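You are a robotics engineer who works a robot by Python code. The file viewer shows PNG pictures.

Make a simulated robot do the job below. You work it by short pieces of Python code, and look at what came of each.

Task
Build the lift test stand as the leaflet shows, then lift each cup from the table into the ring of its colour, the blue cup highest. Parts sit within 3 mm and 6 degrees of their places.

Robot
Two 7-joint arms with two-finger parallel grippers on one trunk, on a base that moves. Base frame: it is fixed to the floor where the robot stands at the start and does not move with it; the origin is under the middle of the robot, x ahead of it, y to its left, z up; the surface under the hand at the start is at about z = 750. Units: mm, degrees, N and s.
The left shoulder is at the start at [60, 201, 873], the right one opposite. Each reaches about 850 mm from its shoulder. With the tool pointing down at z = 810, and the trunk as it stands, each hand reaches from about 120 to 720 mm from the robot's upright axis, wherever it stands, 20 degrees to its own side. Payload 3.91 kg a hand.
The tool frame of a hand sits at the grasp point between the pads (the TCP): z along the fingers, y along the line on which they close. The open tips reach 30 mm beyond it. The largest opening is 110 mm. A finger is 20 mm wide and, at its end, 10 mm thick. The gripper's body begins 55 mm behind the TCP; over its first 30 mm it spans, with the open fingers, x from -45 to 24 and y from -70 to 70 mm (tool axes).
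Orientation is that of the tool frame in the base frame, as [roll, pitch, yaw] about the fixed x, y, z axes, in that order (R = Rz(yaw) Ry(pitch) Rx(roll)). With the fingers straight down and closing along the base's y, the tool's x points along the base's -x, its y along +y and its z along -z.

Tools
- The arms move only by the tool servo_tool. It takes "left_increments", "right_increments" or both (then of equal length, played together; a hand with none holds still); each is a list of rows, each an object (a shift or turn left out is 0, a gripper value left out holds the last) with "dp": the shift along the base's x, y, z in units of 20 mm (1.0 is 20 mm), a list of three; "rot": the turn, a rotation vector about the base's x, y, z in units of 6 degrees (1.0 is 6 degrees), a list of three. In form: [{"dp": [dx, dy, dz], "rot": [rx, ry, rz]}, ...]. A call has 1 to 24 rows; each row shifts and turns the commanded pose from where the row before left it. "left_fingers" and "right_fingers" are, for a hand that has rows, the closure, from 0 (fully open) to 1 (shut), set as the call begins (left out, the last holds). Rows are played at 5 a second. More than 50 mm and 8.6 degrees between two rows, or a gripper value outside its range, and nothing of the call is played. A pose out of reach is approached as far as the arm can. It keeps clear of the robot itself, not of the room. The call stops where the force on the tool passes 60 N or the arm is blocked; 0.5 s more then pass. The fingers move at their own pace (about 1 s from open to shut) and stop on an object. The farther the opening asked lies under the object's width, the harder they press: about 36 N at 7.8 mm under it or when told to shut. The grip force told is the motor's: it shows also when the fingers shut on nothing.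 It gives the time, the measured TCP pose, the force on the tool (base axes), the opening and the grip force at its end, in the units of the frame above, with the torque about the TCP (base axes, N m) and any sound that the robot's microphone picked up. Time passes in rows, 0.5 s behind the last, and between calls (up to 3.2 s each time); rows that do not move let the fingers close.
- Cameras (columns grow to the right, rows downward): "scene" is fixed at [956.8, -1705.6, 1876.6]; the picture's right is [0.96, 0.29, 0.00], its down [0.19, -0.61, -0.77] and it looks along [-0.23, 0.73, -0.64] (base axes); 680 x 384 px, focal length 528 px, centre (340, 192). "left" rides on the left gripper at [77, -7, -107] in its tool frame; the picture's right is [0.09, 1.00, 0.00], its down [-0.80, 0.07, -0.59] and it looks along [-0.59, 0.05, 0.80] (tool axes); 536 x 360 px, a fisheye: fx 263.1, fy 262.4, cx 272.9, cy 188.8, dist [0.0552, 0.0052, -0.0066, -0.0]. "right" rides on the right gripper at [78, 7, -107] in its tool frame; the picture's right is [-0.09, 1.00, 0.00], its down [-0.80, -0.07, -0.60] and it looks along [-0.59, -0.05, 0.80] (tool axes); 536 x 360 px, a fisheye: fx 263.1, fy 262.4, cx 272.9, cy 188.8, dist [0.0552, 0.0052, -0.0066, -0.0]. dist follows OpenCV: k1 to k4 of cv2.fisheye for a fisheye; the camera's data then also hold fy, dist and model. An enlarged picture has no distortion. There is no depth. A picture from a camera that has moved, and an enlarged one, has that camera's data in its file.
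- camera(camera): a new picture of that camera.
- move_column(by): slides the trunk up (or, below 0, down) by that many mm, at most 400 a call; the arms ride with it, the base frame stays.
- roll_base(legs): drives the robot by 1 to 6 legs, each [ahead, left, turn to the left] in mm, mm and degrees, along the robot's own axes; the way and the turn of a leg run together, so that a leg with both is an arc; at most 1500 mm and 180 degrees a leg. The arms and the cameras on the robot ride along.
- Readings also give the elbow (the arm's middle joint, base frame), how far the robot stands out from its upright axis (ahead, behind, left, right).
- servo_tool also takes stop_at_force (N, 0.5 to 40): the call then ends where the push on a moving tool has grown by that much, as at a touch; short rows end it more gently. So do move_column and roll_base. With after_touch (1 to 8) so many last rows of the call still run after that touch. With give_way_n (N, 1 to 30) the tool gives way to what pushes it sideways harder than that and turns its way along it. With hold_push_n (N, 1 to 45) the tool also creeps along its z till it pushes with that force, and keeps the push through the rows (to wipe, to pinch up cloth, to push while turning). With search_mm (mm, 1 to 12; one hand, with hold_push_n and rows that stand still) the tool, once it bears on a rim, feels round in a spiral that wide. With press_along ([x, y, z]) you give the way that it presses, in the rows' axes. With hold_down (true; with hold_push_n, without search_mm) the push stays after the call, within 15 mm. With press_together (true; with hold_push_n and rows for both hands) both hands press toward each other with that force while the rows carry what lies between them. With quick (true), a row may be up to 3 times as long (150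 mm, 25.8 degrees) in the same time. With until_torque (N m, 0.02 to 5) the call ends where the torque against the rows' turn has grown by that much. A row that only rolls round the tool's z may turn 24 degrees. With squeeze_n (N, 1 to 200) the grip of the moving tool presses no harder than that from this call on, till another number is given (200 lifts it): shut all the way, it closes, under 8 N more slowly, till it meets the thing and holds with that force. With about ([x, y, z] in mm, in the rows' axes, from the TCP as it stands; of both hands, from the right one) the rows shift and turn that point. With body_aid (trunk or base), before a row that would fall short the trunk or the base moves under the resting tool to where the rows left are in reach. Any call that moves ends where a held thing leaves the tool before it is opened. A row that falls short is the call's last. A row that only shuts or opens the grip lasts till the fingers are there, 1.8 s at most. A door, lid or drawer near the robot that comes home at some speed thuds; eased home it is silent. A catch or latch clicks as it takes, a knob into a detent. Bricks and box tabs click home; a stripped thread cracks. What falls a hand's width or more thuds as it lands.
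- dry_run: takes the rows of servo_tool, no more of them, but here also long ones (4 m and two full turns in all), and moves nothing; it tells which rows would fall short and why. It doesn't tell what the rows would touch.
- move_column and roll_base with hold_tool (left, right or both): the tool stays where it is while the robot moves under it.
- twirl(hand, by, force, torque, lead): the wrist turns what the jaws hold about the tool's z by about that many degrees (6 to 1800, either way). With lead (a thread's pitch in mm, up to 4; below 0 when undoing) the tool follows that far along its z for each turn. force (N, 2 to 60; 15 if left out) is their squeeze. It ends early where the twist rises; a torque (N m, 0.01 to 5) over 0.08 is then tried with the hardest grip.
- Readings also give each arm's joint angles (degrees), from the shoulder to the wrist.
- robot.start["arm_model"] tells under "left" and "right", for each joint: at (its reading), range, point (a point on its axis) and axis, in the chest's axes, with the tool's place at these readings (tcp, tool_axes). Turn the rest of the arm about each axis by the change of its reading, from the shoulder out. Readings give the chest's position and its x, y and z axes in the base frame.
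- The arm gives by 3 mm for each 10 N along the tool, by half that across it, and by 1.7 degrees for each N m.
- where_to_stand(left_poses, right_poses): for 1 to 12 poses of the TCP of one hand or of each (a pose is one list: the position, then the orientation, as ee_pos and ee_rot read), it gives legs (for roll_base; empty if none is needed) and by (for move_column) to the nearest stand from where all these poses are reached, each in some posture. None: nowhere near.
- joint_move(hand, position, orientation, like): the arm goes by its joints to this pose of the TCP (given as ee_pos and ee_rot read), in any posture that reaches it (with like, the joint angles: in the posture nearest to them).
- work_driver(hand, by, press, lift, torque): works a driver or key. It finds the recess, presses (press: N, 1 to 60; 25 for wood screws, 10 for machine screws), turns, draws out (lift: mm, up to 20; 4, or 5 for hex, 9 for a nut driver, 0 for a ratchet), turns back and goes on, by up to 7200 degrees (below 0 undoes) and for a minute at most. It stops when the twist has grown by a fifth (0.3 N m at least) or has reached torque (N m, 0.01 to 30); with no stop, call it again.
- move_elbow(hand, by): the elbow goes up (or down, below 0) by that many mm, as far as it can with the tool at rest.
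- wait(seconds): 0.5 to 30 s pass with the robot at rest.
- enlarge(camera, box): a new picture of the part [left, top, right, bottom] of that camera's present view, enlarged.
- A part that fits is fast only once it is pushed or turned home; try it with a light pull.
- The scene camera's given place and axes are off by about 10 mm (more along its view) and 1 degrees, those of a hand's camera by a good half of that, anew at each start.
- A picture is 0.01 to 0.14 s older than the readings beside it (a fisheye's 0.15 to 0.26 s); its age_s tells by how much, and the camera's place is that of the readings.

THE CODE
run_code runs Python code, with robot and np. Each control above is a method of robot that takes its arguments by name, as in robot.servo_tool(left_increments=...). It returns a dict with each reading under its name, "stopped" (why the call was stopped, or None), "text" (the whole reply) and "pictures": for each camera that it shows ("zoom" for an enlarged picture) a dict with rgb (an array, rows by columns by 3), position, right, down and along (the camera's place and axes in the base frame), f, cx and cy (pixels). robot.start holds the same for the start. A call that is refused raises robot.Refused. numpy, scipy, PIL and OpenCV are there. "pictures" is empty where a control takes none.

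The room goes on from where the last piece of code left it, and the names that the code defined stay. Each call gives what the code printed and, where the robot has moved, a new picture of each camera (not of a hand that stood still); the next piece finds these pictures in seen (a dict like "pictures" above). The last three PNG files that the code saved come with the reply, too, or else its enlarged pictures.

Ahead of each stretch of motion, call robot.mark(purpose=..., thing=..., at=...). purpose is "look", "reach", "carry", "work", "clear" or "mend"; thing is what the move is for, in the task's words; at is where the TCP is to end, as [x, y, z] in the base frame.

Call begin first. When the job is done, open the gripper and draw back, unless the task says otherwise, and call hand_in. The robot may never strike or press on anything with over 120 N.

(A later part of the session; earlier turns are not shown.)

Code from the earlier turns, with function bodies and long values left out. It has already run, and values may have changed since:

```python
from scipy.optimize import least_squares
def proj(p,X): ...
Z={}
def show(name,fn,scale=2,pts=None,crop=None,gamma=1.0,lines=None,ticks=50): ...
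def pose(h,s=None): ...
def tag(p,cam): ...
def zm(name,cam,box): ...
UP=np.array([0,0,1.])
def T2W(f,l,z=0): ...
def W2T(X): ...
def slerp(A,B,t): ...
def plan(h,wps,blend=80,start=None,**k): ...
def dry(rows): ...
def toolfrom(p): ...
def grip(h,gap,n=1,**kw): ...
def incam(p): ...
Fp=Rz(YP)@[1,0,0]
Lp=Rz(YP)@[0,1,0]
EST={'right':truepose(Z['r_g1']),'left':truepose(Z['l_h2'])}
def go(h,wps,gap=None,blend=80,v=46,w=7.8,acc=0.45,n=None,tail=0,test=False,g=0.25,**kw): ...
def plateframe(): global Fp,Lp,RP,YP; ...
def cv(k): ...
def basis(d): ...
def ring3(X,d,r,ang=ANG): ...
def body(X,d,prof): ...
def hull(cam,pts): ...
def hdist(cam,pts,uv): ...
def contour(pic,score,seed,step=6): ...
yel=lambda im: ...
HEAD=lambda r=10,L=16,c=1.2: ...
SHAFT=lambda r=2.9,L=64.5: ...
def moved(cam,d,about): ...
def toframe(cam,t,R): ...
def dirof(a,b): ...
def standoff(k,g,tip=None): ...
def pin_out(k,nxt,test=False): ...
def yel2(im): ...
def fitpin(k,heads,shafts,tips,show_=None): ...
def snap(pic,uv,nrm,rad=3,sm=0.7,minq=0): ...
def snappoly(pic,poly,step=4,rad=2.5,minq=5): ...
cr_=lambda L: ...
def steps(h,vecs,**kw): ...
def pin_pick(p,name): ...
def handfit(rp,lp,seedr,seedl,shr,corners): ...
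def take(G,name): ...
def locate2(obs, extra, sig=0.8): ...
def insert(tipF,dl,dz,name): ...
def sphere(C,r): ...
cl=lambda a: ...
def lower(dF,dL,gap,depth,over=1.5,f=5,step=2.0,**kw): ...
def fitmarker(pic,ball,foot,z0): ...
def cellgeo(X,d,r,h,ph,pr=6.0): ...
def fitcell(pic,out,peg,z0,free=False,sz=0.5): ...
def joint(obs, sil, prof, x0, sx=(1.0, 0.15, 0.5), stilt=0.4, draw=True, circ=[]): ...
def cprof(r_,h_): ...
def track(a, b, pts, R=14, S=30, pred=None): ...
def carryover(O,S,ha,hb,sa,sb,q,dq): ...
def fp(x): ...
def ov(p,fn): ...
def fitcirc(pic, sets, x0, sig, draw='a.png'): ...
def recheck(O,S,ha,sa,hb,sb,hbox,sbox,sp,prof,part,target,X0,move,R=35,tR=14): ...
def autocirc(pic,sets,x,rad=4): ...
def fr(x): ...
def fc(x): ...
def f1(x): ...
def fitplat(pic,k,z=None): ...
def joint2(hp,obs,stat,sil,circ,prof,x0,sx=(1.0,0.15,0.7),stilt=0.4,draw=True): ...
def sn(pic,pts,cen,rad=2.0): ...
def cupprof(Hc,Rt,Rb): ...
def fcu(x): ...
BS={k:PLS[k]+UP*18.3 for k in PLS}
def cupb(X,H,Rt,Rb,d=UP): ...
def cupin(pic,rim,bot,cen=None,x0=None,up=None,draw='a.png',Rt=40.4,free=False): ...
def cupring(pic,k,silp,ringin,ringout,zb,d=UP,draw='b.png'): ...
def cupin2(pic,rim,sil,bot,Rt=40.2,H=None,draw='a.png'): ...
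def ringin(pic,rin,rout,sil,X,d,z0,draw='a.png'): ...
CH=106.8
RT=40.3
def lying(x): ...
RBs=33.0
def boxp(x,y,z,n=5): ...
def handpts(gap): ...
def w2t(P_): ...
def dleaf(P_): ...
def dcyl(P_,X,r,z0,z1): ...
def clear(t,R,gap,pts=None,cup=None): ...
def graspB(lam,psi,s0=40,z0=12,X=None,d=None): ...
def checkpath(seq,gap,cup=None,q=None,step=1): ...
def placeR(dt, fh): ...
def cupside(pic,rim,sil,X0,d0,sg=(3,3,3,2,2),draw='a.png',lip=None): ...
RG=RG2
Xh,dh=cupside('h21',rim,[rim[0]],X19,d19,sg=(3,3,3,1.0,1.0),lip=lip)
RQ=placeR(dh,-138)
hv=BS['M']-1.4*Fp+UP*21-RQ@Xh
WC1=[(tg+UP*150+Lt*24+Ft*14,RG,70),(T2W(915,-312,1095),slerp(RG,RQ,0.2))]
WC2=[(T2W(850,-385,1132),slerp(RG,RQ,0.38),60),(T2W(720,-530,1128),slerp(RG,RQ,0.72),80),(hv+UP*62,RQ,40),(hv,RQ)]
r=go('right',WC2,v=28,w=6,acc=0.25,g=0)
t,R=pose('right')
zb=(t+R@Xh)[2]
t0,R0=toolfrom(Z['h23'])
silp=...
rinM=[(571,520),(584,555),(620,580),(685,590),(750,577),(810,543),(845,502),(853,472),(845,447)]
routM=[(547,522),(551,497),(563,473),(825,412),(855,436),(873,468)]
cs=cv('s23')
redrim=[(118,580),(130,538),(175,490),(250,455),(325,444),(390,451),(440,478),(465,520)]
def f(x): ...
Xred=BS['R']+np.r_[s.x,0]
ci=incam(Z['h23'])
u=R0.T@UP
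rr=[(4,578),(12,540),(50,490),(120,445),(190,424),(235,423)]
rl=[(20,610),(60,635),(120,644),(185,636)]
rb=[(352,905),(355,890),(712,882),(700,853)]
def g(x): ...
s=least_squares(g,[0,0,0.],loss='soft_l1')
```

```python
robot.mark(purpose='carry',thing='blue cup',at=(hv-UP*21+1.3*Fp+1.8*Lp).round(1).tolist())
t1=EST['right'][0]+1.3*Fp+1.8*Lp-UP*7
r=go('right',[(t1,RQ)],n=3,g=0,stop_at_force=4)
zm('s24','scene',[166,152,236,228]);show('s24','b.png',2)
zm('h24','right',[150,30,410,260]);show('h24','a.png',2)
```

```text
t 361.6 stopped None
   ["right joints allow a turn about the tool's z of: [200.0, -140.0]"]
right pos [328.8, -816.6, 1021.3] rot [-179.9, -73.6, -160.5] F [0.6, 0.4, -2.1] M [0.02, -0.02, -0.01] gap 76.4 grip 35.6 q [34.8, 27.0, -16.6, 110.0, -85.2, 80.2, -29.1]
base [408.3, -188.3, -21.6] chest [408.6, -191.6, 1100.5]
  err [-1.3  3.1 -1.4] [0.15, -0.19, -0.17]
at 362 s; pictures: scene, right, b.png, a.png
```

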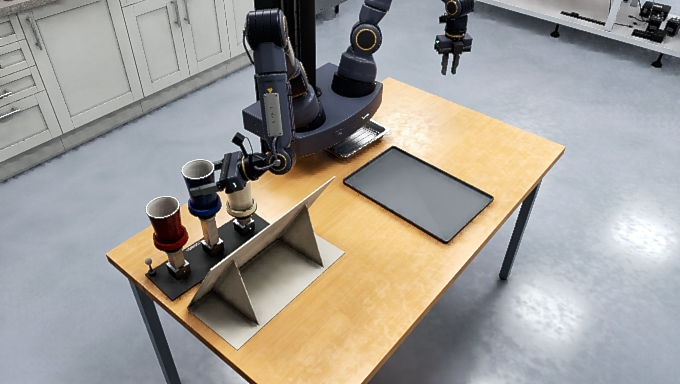

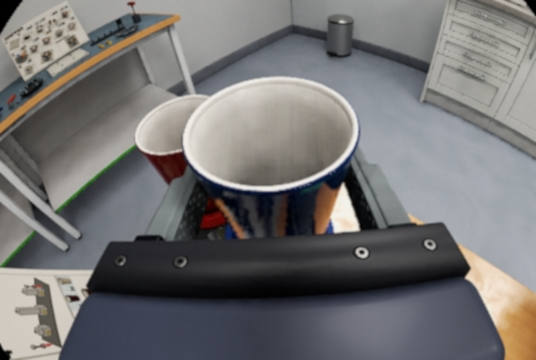

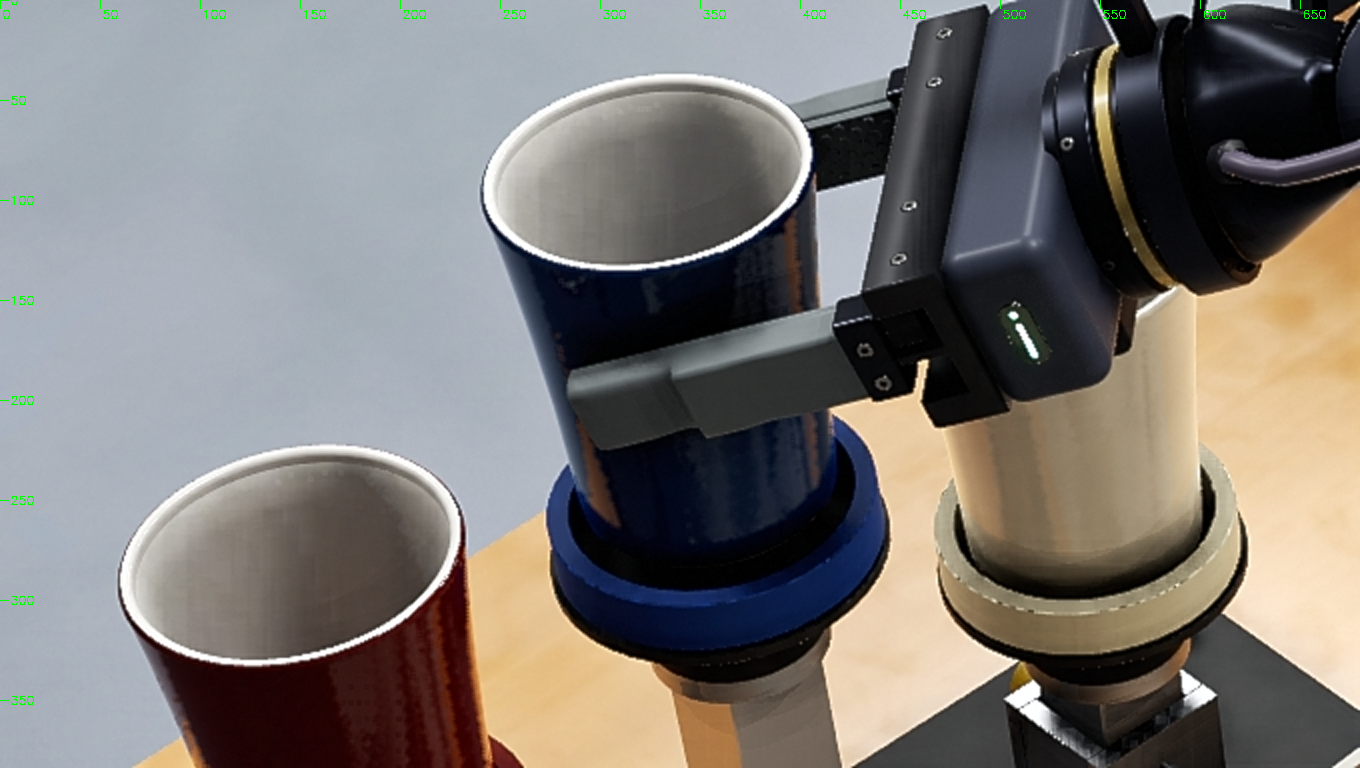

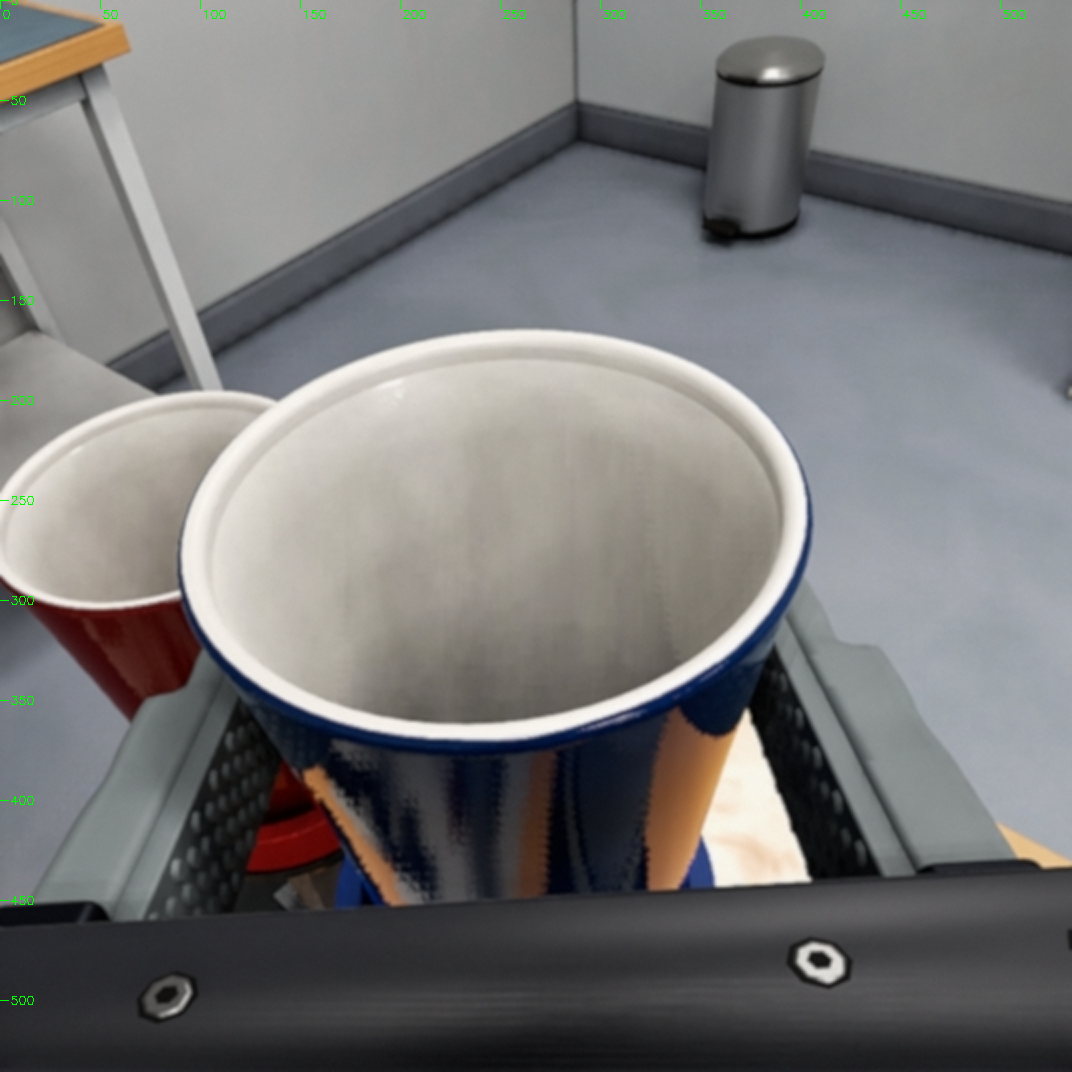

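```python
silp=[(481,198),(492,155),(535,111),(605,82),(675,73),(735,80),(785,107),(812,148),(838,455),(830,493),(800,528),(750,556),(690,567),(635,558),(600,538),(583,510),(487,228)]
routM=[(547,522),(551,497),(565,470),(838,420),(855,436),(873,468)]
for zb in (950.0,951.0): dv=cupring('s24','M',silp,rinM,routM,zb,d=R@dh)
t0,R0=toolfrom(Z['h24']);ci=incam(Z['h24']);u=R0.T@UP
rr=[(2,490),(40,452),(110,412),(190,391),(240,392),(272,401)]
rl=[(5,578),(50,603),(110,609),(180,598)]
rb=[(335,905),(338,880),(713,882),(706,848)]
s=least_squares(g,[0,0,0.],loss='soft_l1');print('world shift seen by hand',(s.x@RP).round(2).tolist(),s.fun.round(1).tolist())
print('cup-ring by hand',((t0+R0@Xh-(BS['M']-1.4*Fp+s.x))@RP).round(2).tolist())
```

```text
ring off (F,L) [-1.29, 0.98, 0.0] cup off [-1.94, 1.78, 0.0] cup-ring [-0.65, 0.79, 0.0] [0.13, -0.1, 33.23]
[-0.5, -0.3, 0.4, -0.2, -0.2, 0.3, -0.6, 0.7, 1.0, 0.2, -1.3, -0.6, -0.0, 0.1, 1.2, -0.2, 0.8, -0.9, 0.9, 1.0, -0.5, -3.1, -5.3, -2.9, 1.2, 3.1, -1.2, -1.8, -1.9, -1.4, -2.2, -1.4, 0.3, -0.2, 0.4]
ring off (F,L) [-1.29, 0.98, 0.0] cup off [-0.85, 1.16, 0.0] cup-ring [0.44, 0.18, 0.0] [0.18, -0.16, 33.17]
[-0.6, -0.4, 0.3, -0.3, -0.3, 0.2, -0.7, 0.5, 1.0, 0.2, -1.4, -0.7, -0.1, -0.0, 1.2, -0.1, 0.7, -0.9, 0.9, 1.0, -0.5, -3.1, -5.3, -2.9, 1.2, 3.1, -1.2, -1.8, -1.9, -1.4, -2.2, -1.4, 0.4, -0.3, 0.2]
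world shift seen by hand [1.79, 1.19, 0.36] [0.8, -0.3, -0.0, 1.1, 0.6, -0.7, -0.3, -0.1, 0.1, 1.0, -0.3, -0.2, -0.6, 0.1, 0.2]
cup-ring by hand [-2.07, 2.25, 12.97]
at 362 s; pictures: b.png
```

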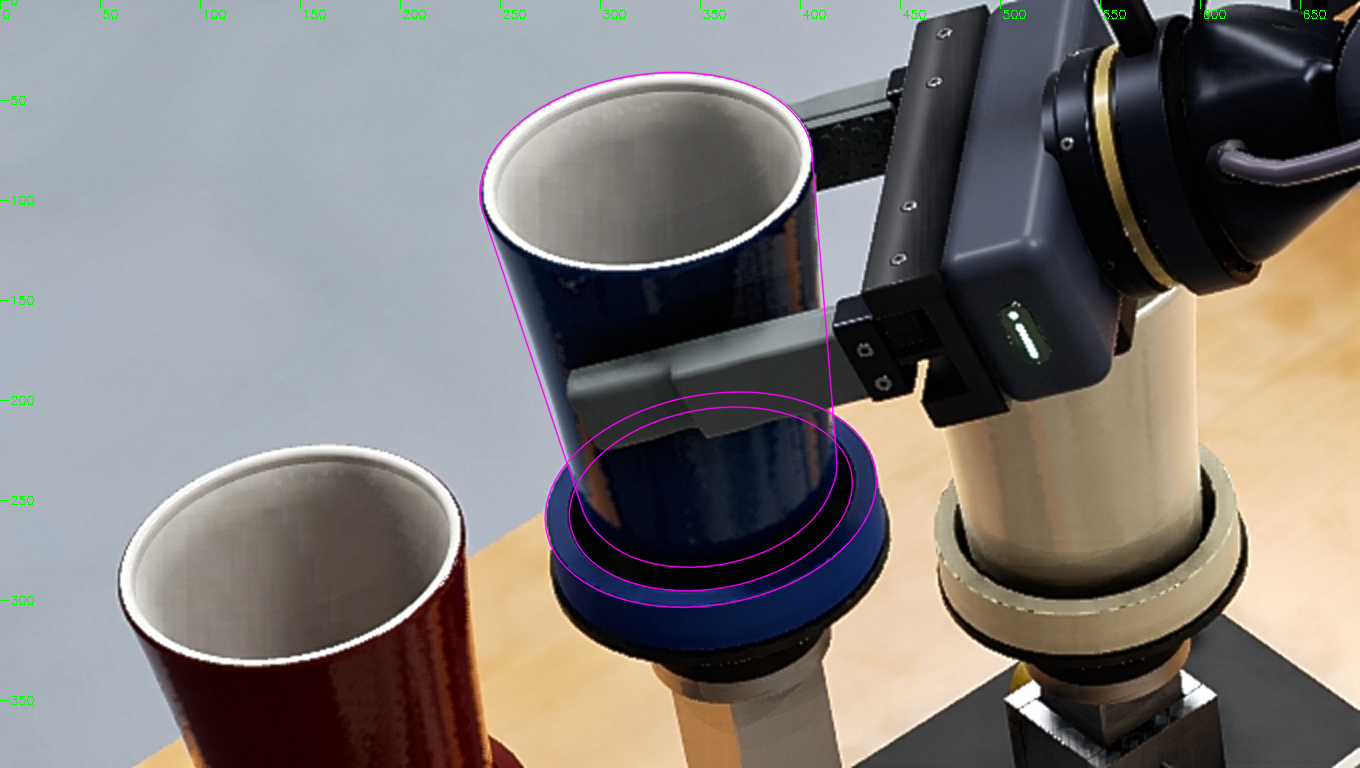

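```python
robot.mark(purpose='carry',thing='blue cup',at=(EST['right'][0]+0.8*Fp-0.7*Lp-UP*14).round(1).tolist())
r=steps('right',[0.8*Fp-0.7*Lp-UP*1.5,-UP*3,-UP*3,-UP*2.5,-UP*1.5,-UP*1,-UP*1,-UP*1,-UP*1,-UP*1],stop_at_force=4)
t,R=pose('right');print(((t+R@Xh-BS['M'])@RP).round(1).tolist())
zm('s25','scene',[166,152,236,228]);show('s25','b.png',2)
zm('h25','right',[130,30,410,260]);show('h25','a.png',2)
```

```text
t 364.2 stopped stopped in row 10 (right hand): the force on the tool changed by as much as was asked; the commanded pose now lies on the row's line, as far along as the tool got
   ["right joints allow a turn about the tool's z of: [200.0, -140.0]", "stopped in row 10 (right hand): the force on the tool changed by as much as was asked; the commanded pose now lies on the row's line, as far along as the tool got"]
right pos [328.9, -820.0, 1010.3] rot [179.8, -73.5, -160.2] F [0.2, -0.8, -1.1] M [0.07, 0.01, -0.02] gap 76.4 grip 36.4 q [35.2, 29.2, -16.7, 109.5, -85.3, 79.4, -27.7]
base [408.3, -188.3, -21.6] chest [408.6, -191.4, 1100.4]
  moved [ -0.9  -0.8 -12.4] of [  0.8  -0.7 -16.5]
[-0.9, 1.5, 1.6]
at 364 s; pictures: scene, right, b.png, a.png
```

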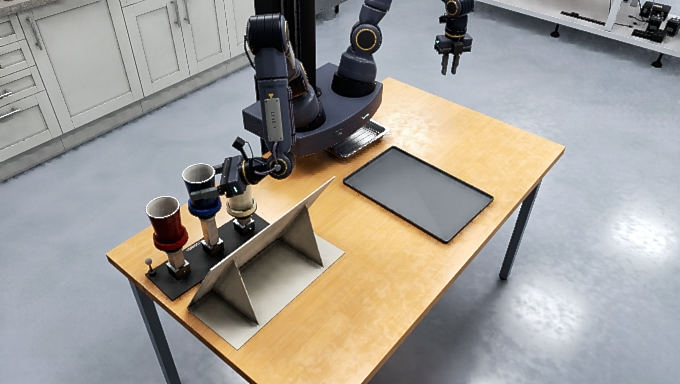

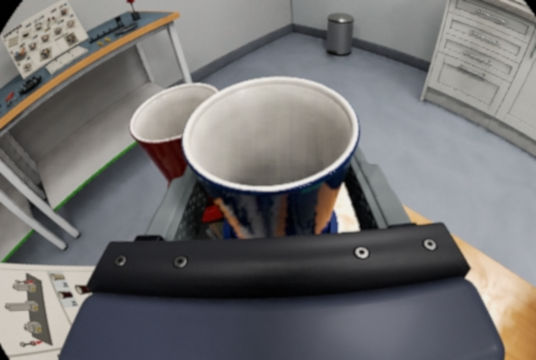

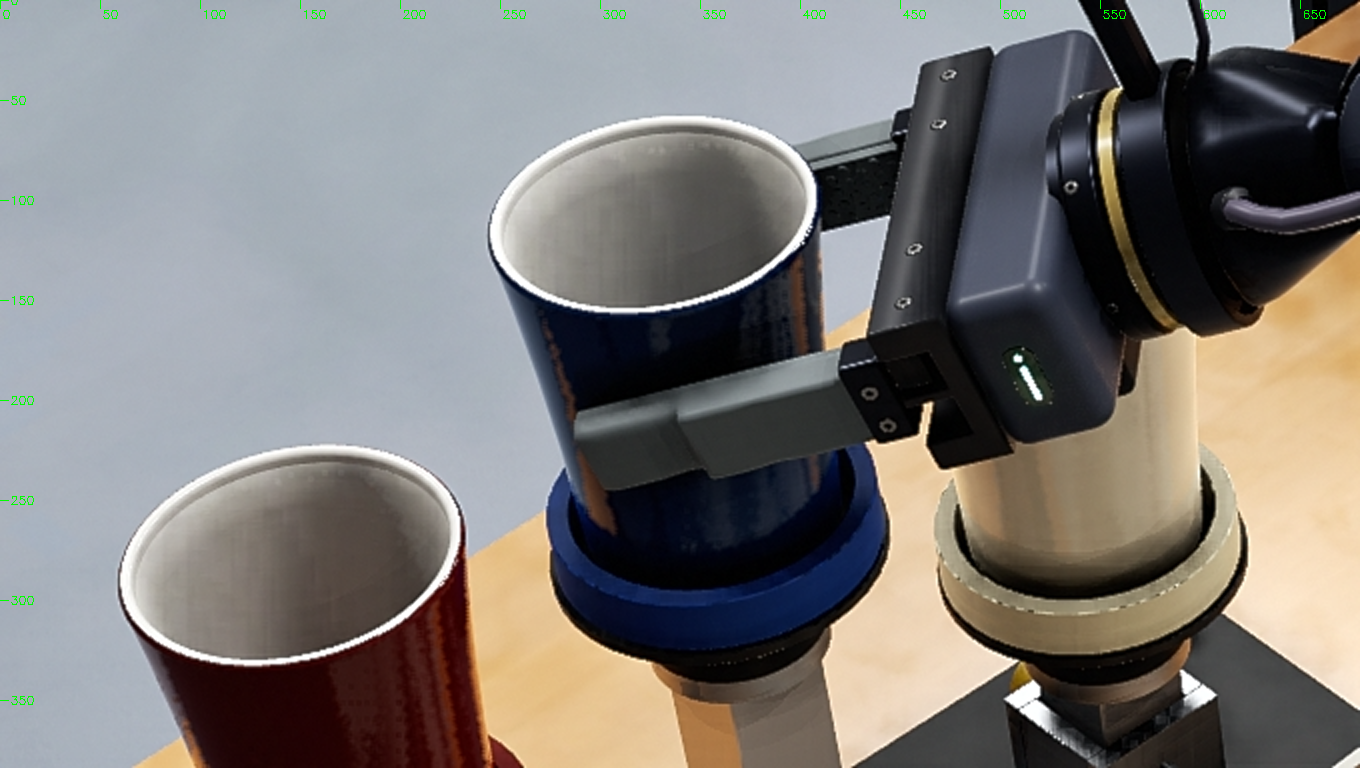

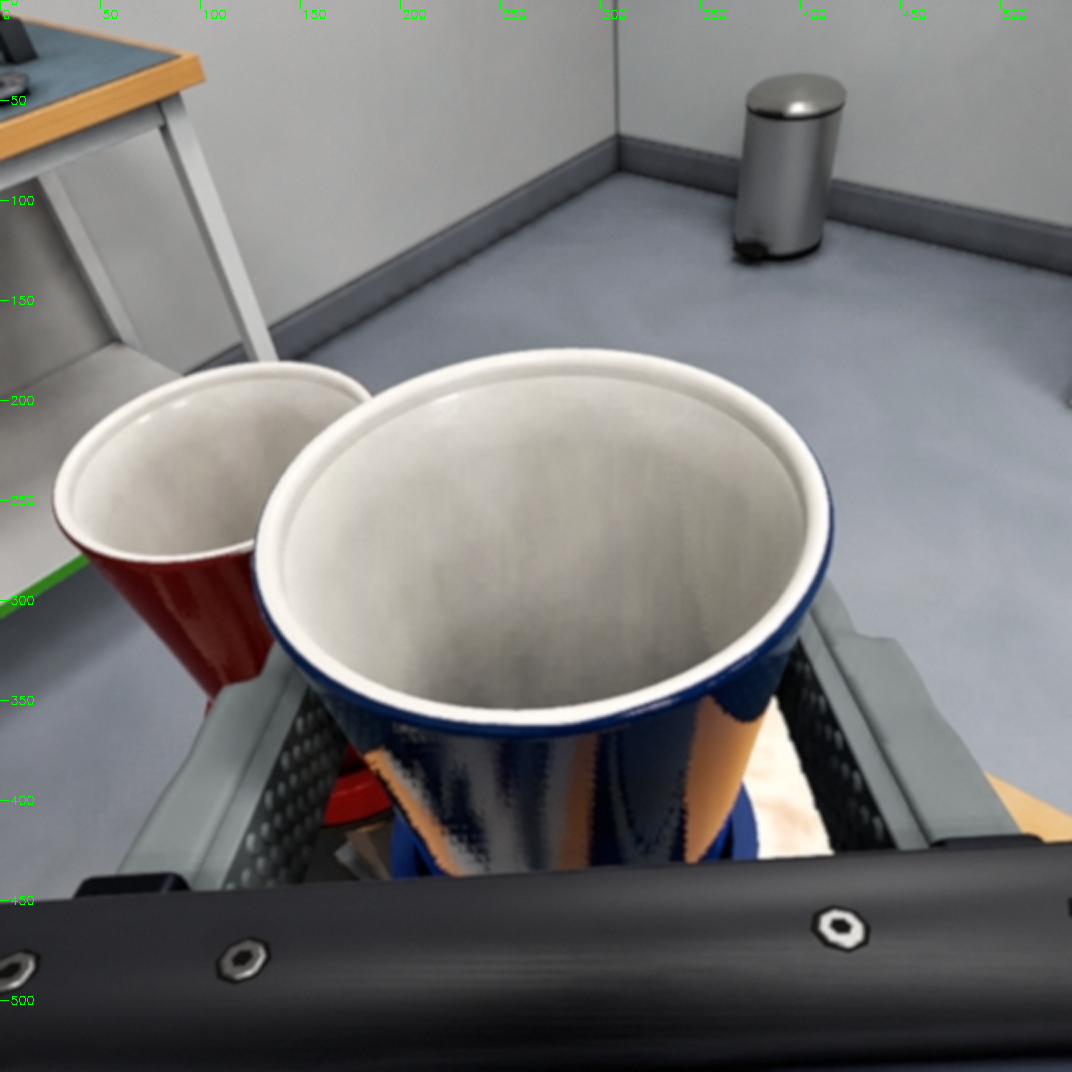

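```python
silp=[(488,240),(499,197),(542,153),(612,125),(682,116),(742,123),(792,150),(819,190),(843,490),(587,545),(494,270)]
t,R=pose('right')
dv=cupring('s25','M',silp,rinM,[(547,522),(551,497),(565,470),(868,456),(873,468)],BS['M'][2]+0.7,d=R@dh)
t,R=EST['right']
WE=[(t-R[:,2]*52+UP*30,R,35),(T2W(700,-520,1135),slerp(R,RG,0.22))]
rows,seq=plan('right',WE,80,start=EST['right'],v=30,w=6,acc=0.3)
q=checkpath([(t,R)]+seq,96)
print([int(dcyl(t_+handpts(96)@R_.T,t+R@Xh,40.4,900,1044).min()) for t_,R_ in [(t,R)]+seq])
dry({'right':rows})
```

```text
ring off (F,L) [-1.59, 1.23, 0.0] cup off [-1.09, 0.85, 0.0] cup-ring [0.51, -0.38, 0.0] [0.09, 0.06, 33.34]
[-0.2, 0.2, 1.0, -0.3, -0.3, 0.3, -0.2, 1.6, 0.5, 0.4, 0.8, -0.8, 1.5, 1.7, 0.2, -2.4, -4.8, -2.7, 1.1, 2.7, -1.1, -2.0, -2.3, -2.4, -1.6, 0.2, 0.1, 0.8]
0 [614, -635, 1010] e0 [35, 30, -17, 108, -85, 79, -28] elb [649, -410, 1344] {'forearm': 53, 'leaf': 46, 'cream': 21, 'red': 26, 'ringM': 44, 'table': 229}
1 [617, -633, 1013] e0 [35, 29, -17, 109, -85, 80, -29] elb [648, -409, 1346] {'forearm': 53, 'leaf': 46, 'cream': 24, 'red': 30, 'ringM': 47, 'table': 232}
2 [624, -627, 1022] e0 [34, 28, -16, 109, -84, 81, -29] elb [646, -404, 1351] {'forearm': 52, 'leaf': 48, 'cream': 31, 'red': 41, 'ringM': 56, 'table': 241}
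3 [635, -616, 1036] e0 [31, 27, -15, 109, -82, 84, -31] elb [642, -396, 1358] {'forearm': 54, 'leaf': 57, 'cream': 46, 'red': 59, 'ringM': 70, 'table': 255}
4 [650, -601, 1055] e0 [29, 24, -14, 108, -80, 87, -33] elb [632, -386, 1369] {'forearm': 65, 'leaf': 73, 'cream': 69, 'red': 85, 'ringM': 89, 'table': 275}
5 [663, -583, 1074] e0 [26, 20, -12, 108, -76, 90, -35] elb [618, -376, 1382] {'forearm': 87, 'leaf': 95, 'cream': 89, 'red': 113, 'ringM': 110, 'table': 297}
6 [674, -564, 1092] e0 [23, 17, -9, 108, -72, 92, -37] elb [599, -366, 1393] {'forearm': 117, 'leaf': 110, 'cream': 104, 'red': 142, 'ringM': 132, 'table': 318}
7 [685, -545, 1110] e0 [21, 13, -7, 107, -68, 94, -39] elb [583, -358, 1401] {'forearm': 146, 'leaf': 126, 'cream': 120, 'red': 170, 'ringM': 154, 'table': 334}
8 [693, -531, 1124] e0 [19, 11, -6, 106, -65, 96, -39] elb [572, -353, 1406] {'forearm': 168, 'leaf': 135, 'cream': 132, 'red': 191, 'ringM': 173, 'table': 345}
9 [698, -523, 1132] e0 [18, 10, -5, 105, -63, 97, -40] elb [565, -350, 1408] {'forearm': 182, 'leaf': 140, 'cream': 140, 'red': 204, 'ringM': 184, 'table': 353}
10 [700, -520, 1135] e0 [18, 9, -5, 105, -63, 97, -40] elb [563, -349, 1409] {'forearm': 186, 'leaf': 142, 'cream': 142, 'red': 208, 'ringM': 187, 'table': 355}
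[7, 7, 7, 8, 16, 32, 54, 79, 99, 111, 115]
10 rows: every row is in reach
at 364 s; pictures: scene, b.png
```

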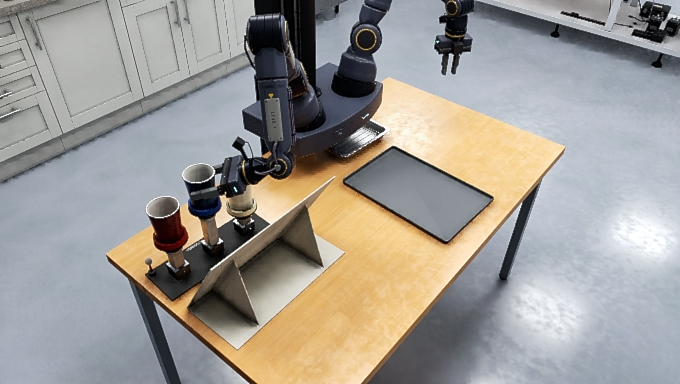

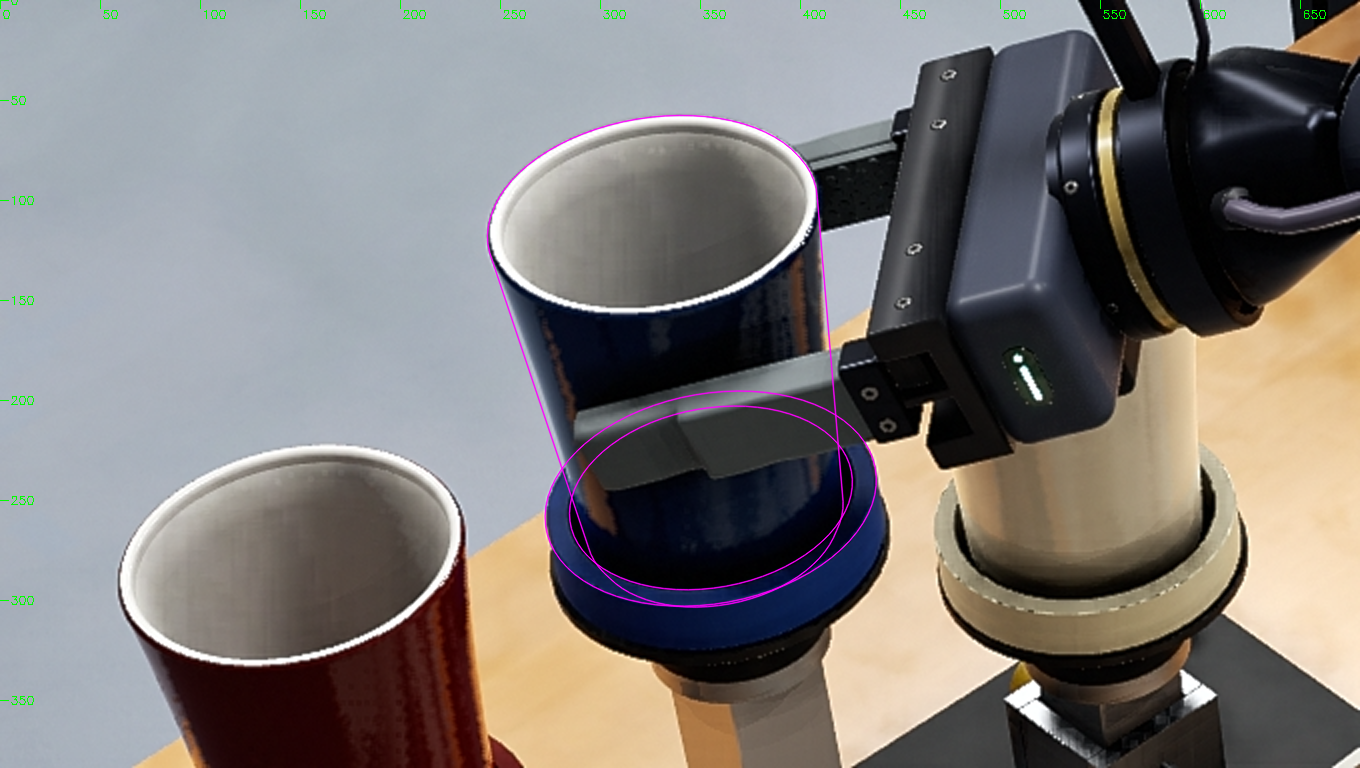

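```python
robot.mark(purpose='clear',thing='blue cup',at=T2W(700,-520,1135).round(1).tolist())
grip('right',102)
r=go('right',WE,v=30,w=6,acc=0.3,g=0)
zm('s26','scene',[128,150,290,305]);show('s26','b.png',2)
Z['f26']=tag(robot.camera(camera='right')['pictures']['right'],'right');show('f26','a.png',2)
```

```text
t 365.2 stopped None
   ["right joints allow a turn about the tool's z of: [200.0, -140.0]"]
right pos [329.4, -819.9, 1010.6] rot [-178.6, -73.6, -161.8] F [0.1, -0.2, -0.5] M [-0.04, -0.02, 0.04] gap 102.4 grip 0.1 q [35.1, 29.1, -16.7, 109.6, -85.4, 79.4, -27.2]
base [408.3, -188.3, -21.6] chest [408.6, -191.4, 1100.5]
t 367.7 stopped None
   ["right joints allow a turn about the tool's z of: [210.0, -130.0]"]
right pos [453.7, -743.7, 1134.6] rot [-172.7, -55.2, -170.0] F [0.1, -0.7, 1.4] M [-0.01, -0.01, 0.0] gap 102.4 grip 0.1 q [16.8, 9.1, -5.2, 105.3, -62.2, 98.1, -38.8]
base [408.2, -188.3, -21.6] chest [408.6, -191.1, 1100.5]
  err [ 2.1  2.2 -0.4] [-0.05, 0.29, -0.29]
at 368 s; pictures: scene, right, b.png, a.png
```

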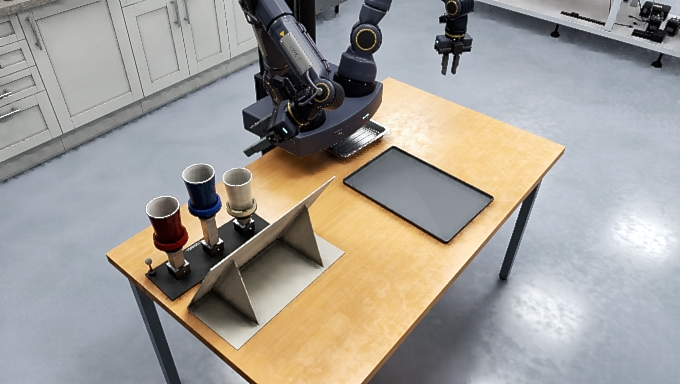

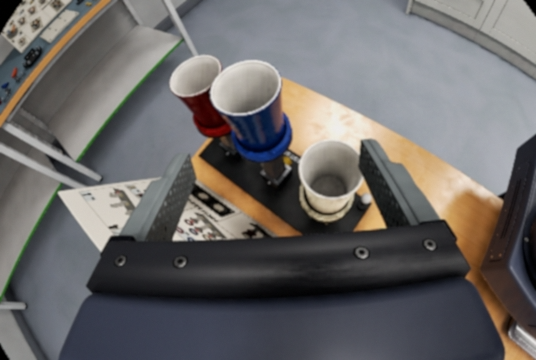

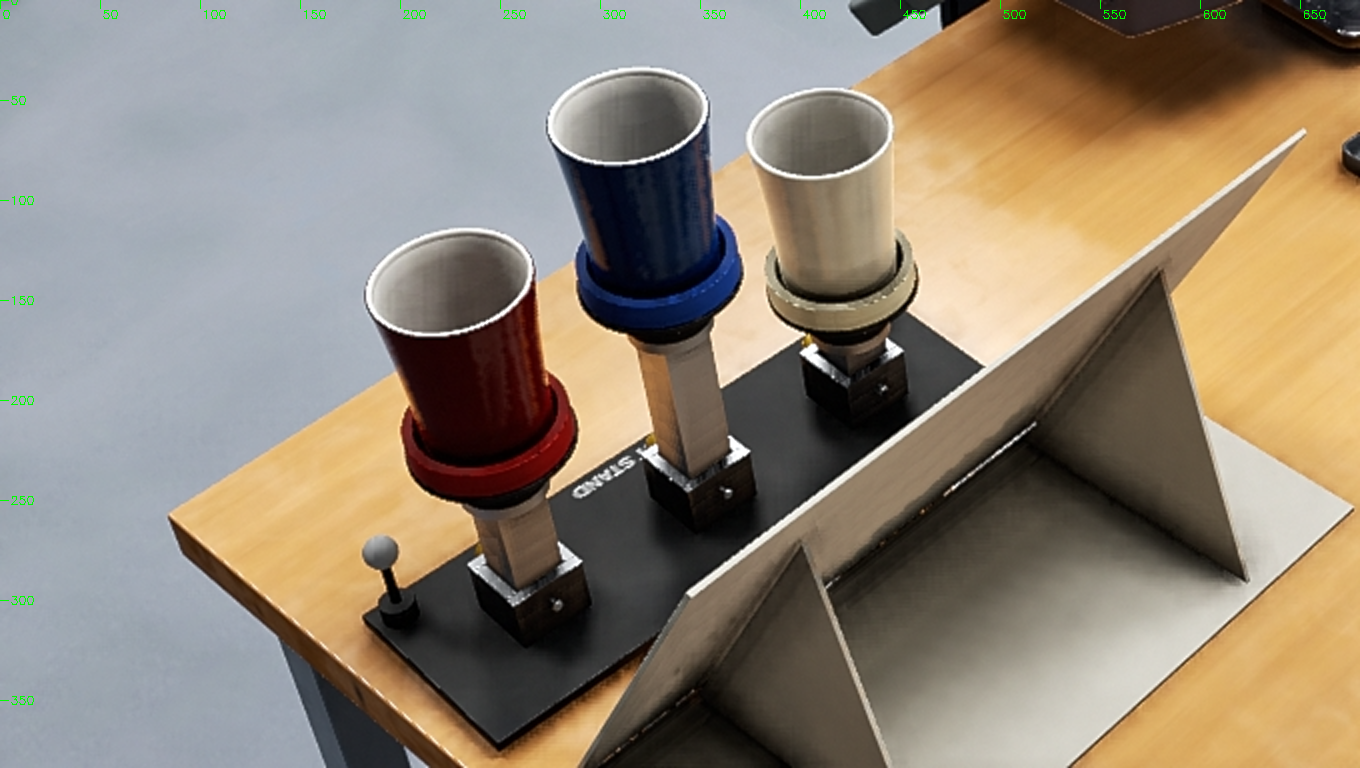

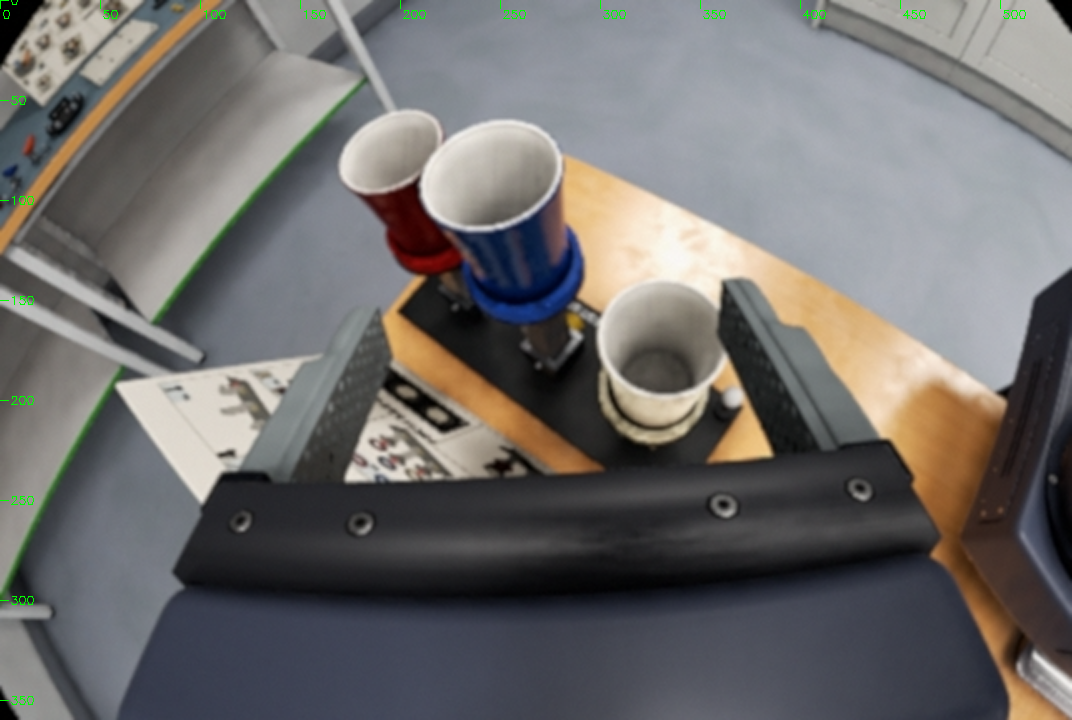

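```python
zm('s27','scene',[140,155,270,255]);cs=cv('s27')
zm('h27','right',[160,45,385,235]);ch=cv('h27')
def lines_for(c,off):
    L_=[]
    for k in 'LMR':
        X=BS[k]+off
        L_+=[cl(proj(c,ring3(X+UP*(CH-.2),UP,39.5))),cl(proj(c,ring3(X+UP*11.5,UP,42.5)))]
    return L_
off=-1.5*Fp+0.7*Lp
show('s27','b.png',2,lines=lines_for(cs,off))
show('h27','a.png',2)
zm('s28','scene',[320,105,505,250]);show('s28','c.png',2)
# rim centre vs ring centre, from the two cameras
print({k:np.round(proj(ch,BS[k]+off+UP*CH)[0]*2).tolist() for k in 'LMR'},{k:np.round(proj(ch,BS[k]+off+UP*11.5)[0]*2).tolist() for k in 'LMR'})
```

```text
{'L': [779.0, 689.0], 'M': [413.0, 323.0], 'R': [182.0, 260.0]} {'L': [764.0, 790.0], 'M': [486.0, 525.0], 'R': [291.0, 441.0]}
at 368 s; pictures: b.png, a.png, c.png
```

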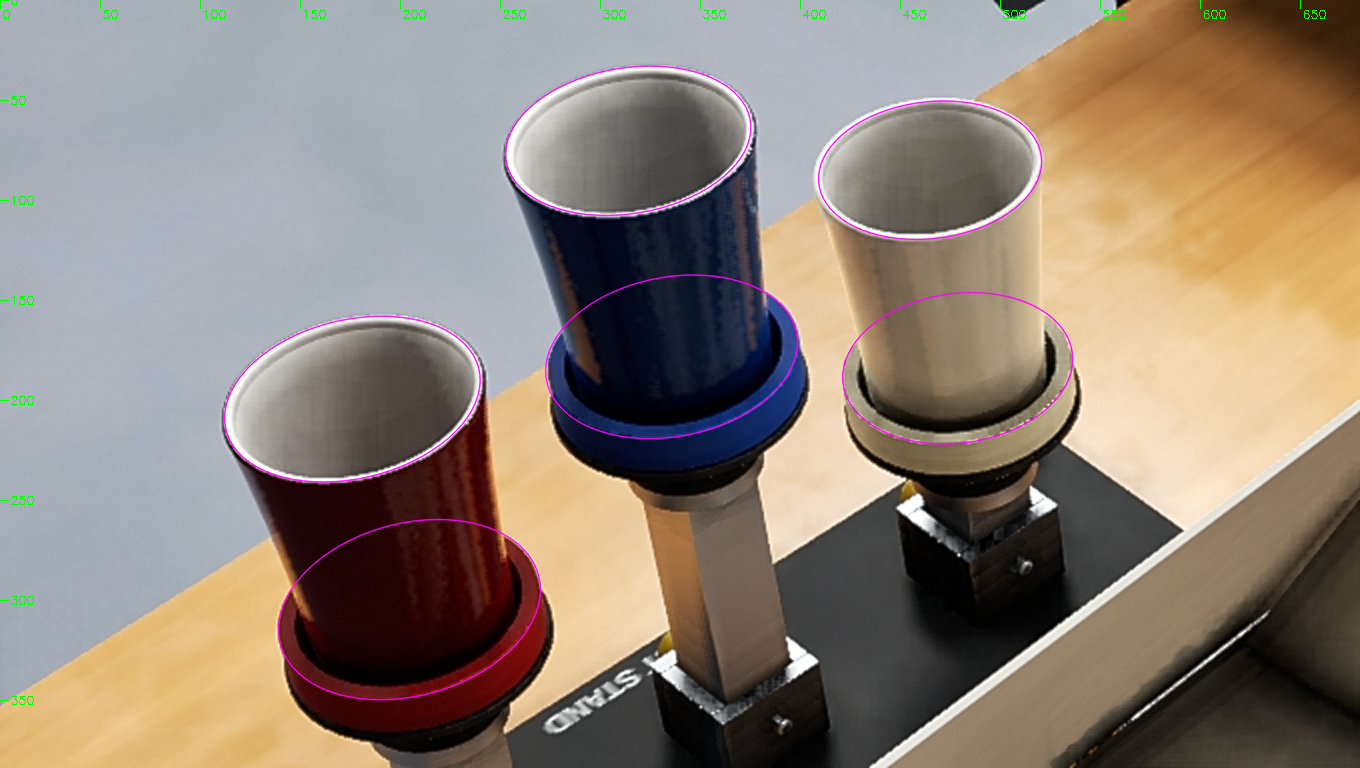

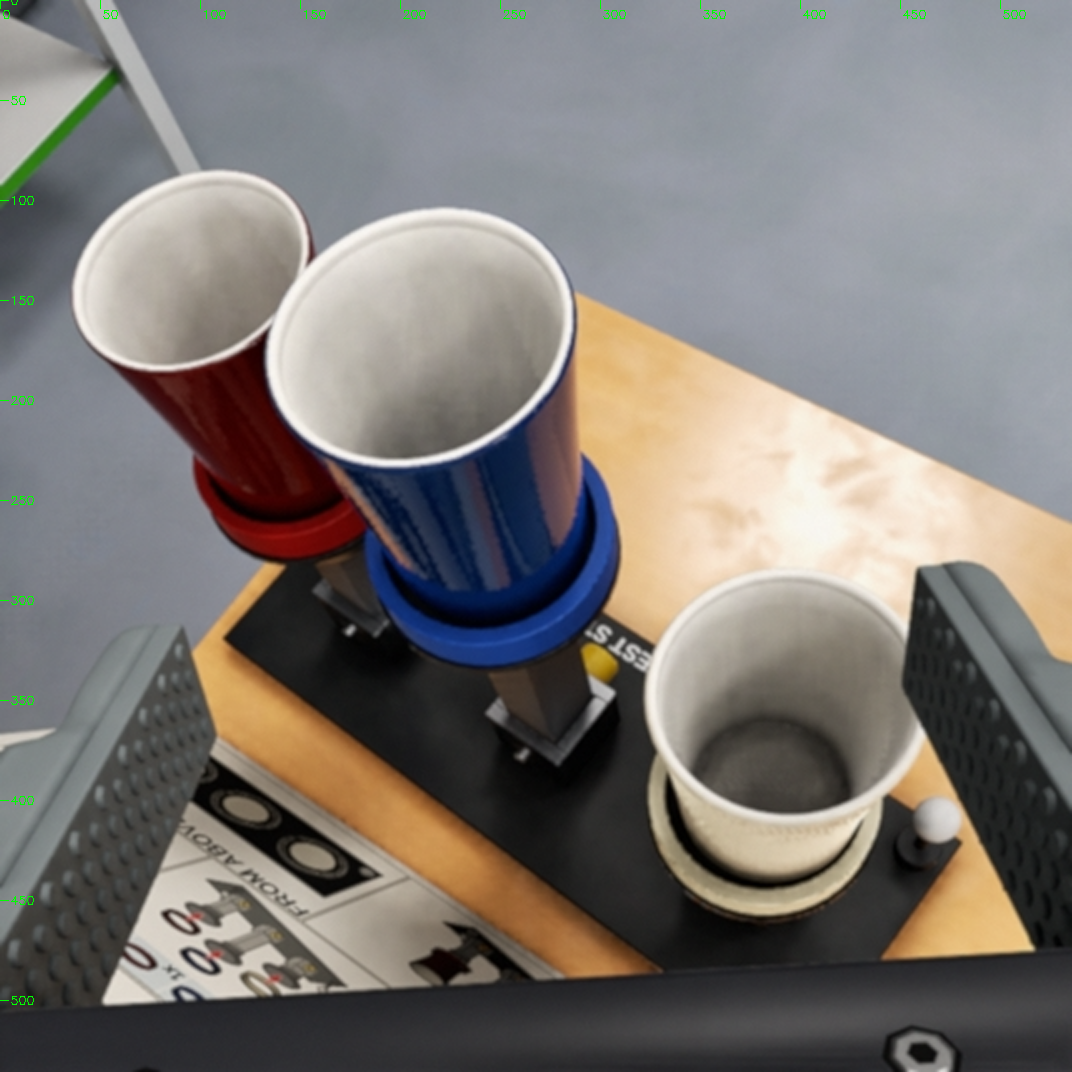

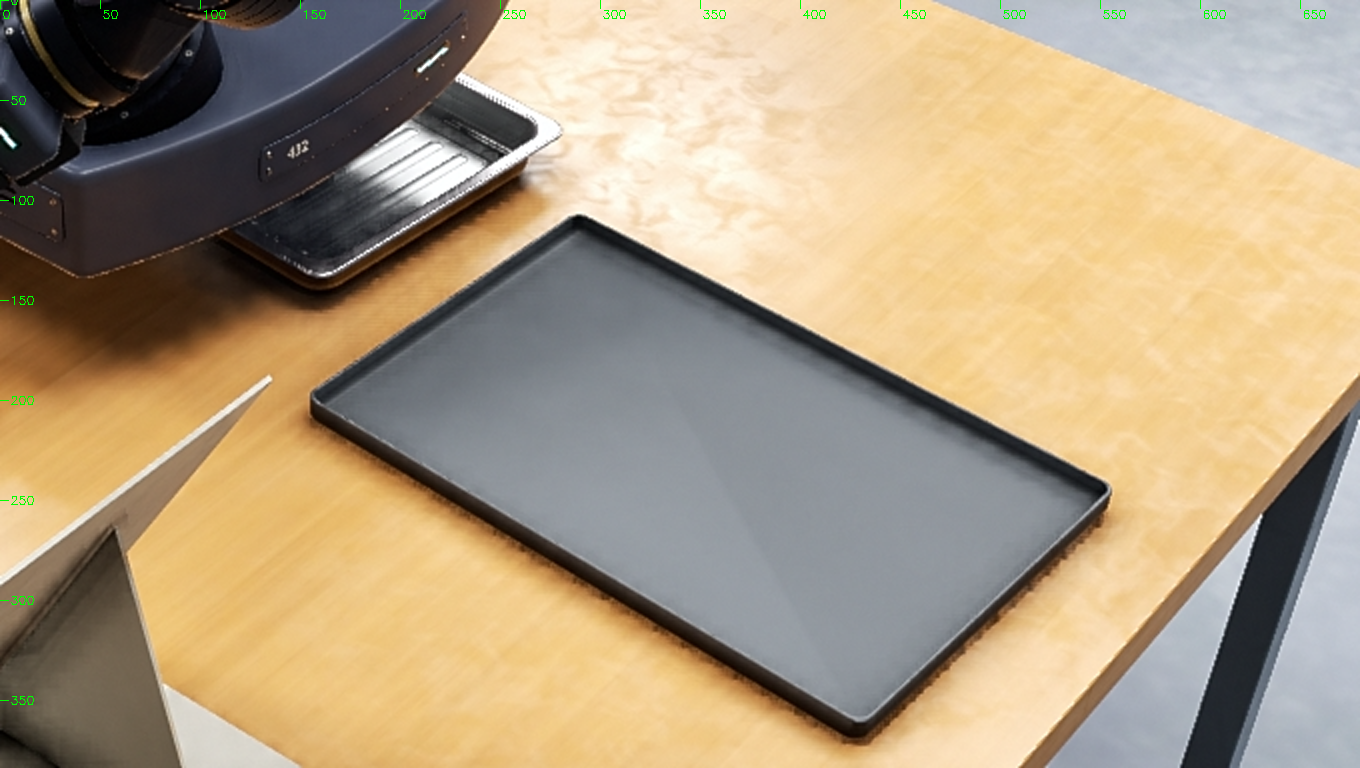

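Request:
hand_in()

```text
Handed in.
```

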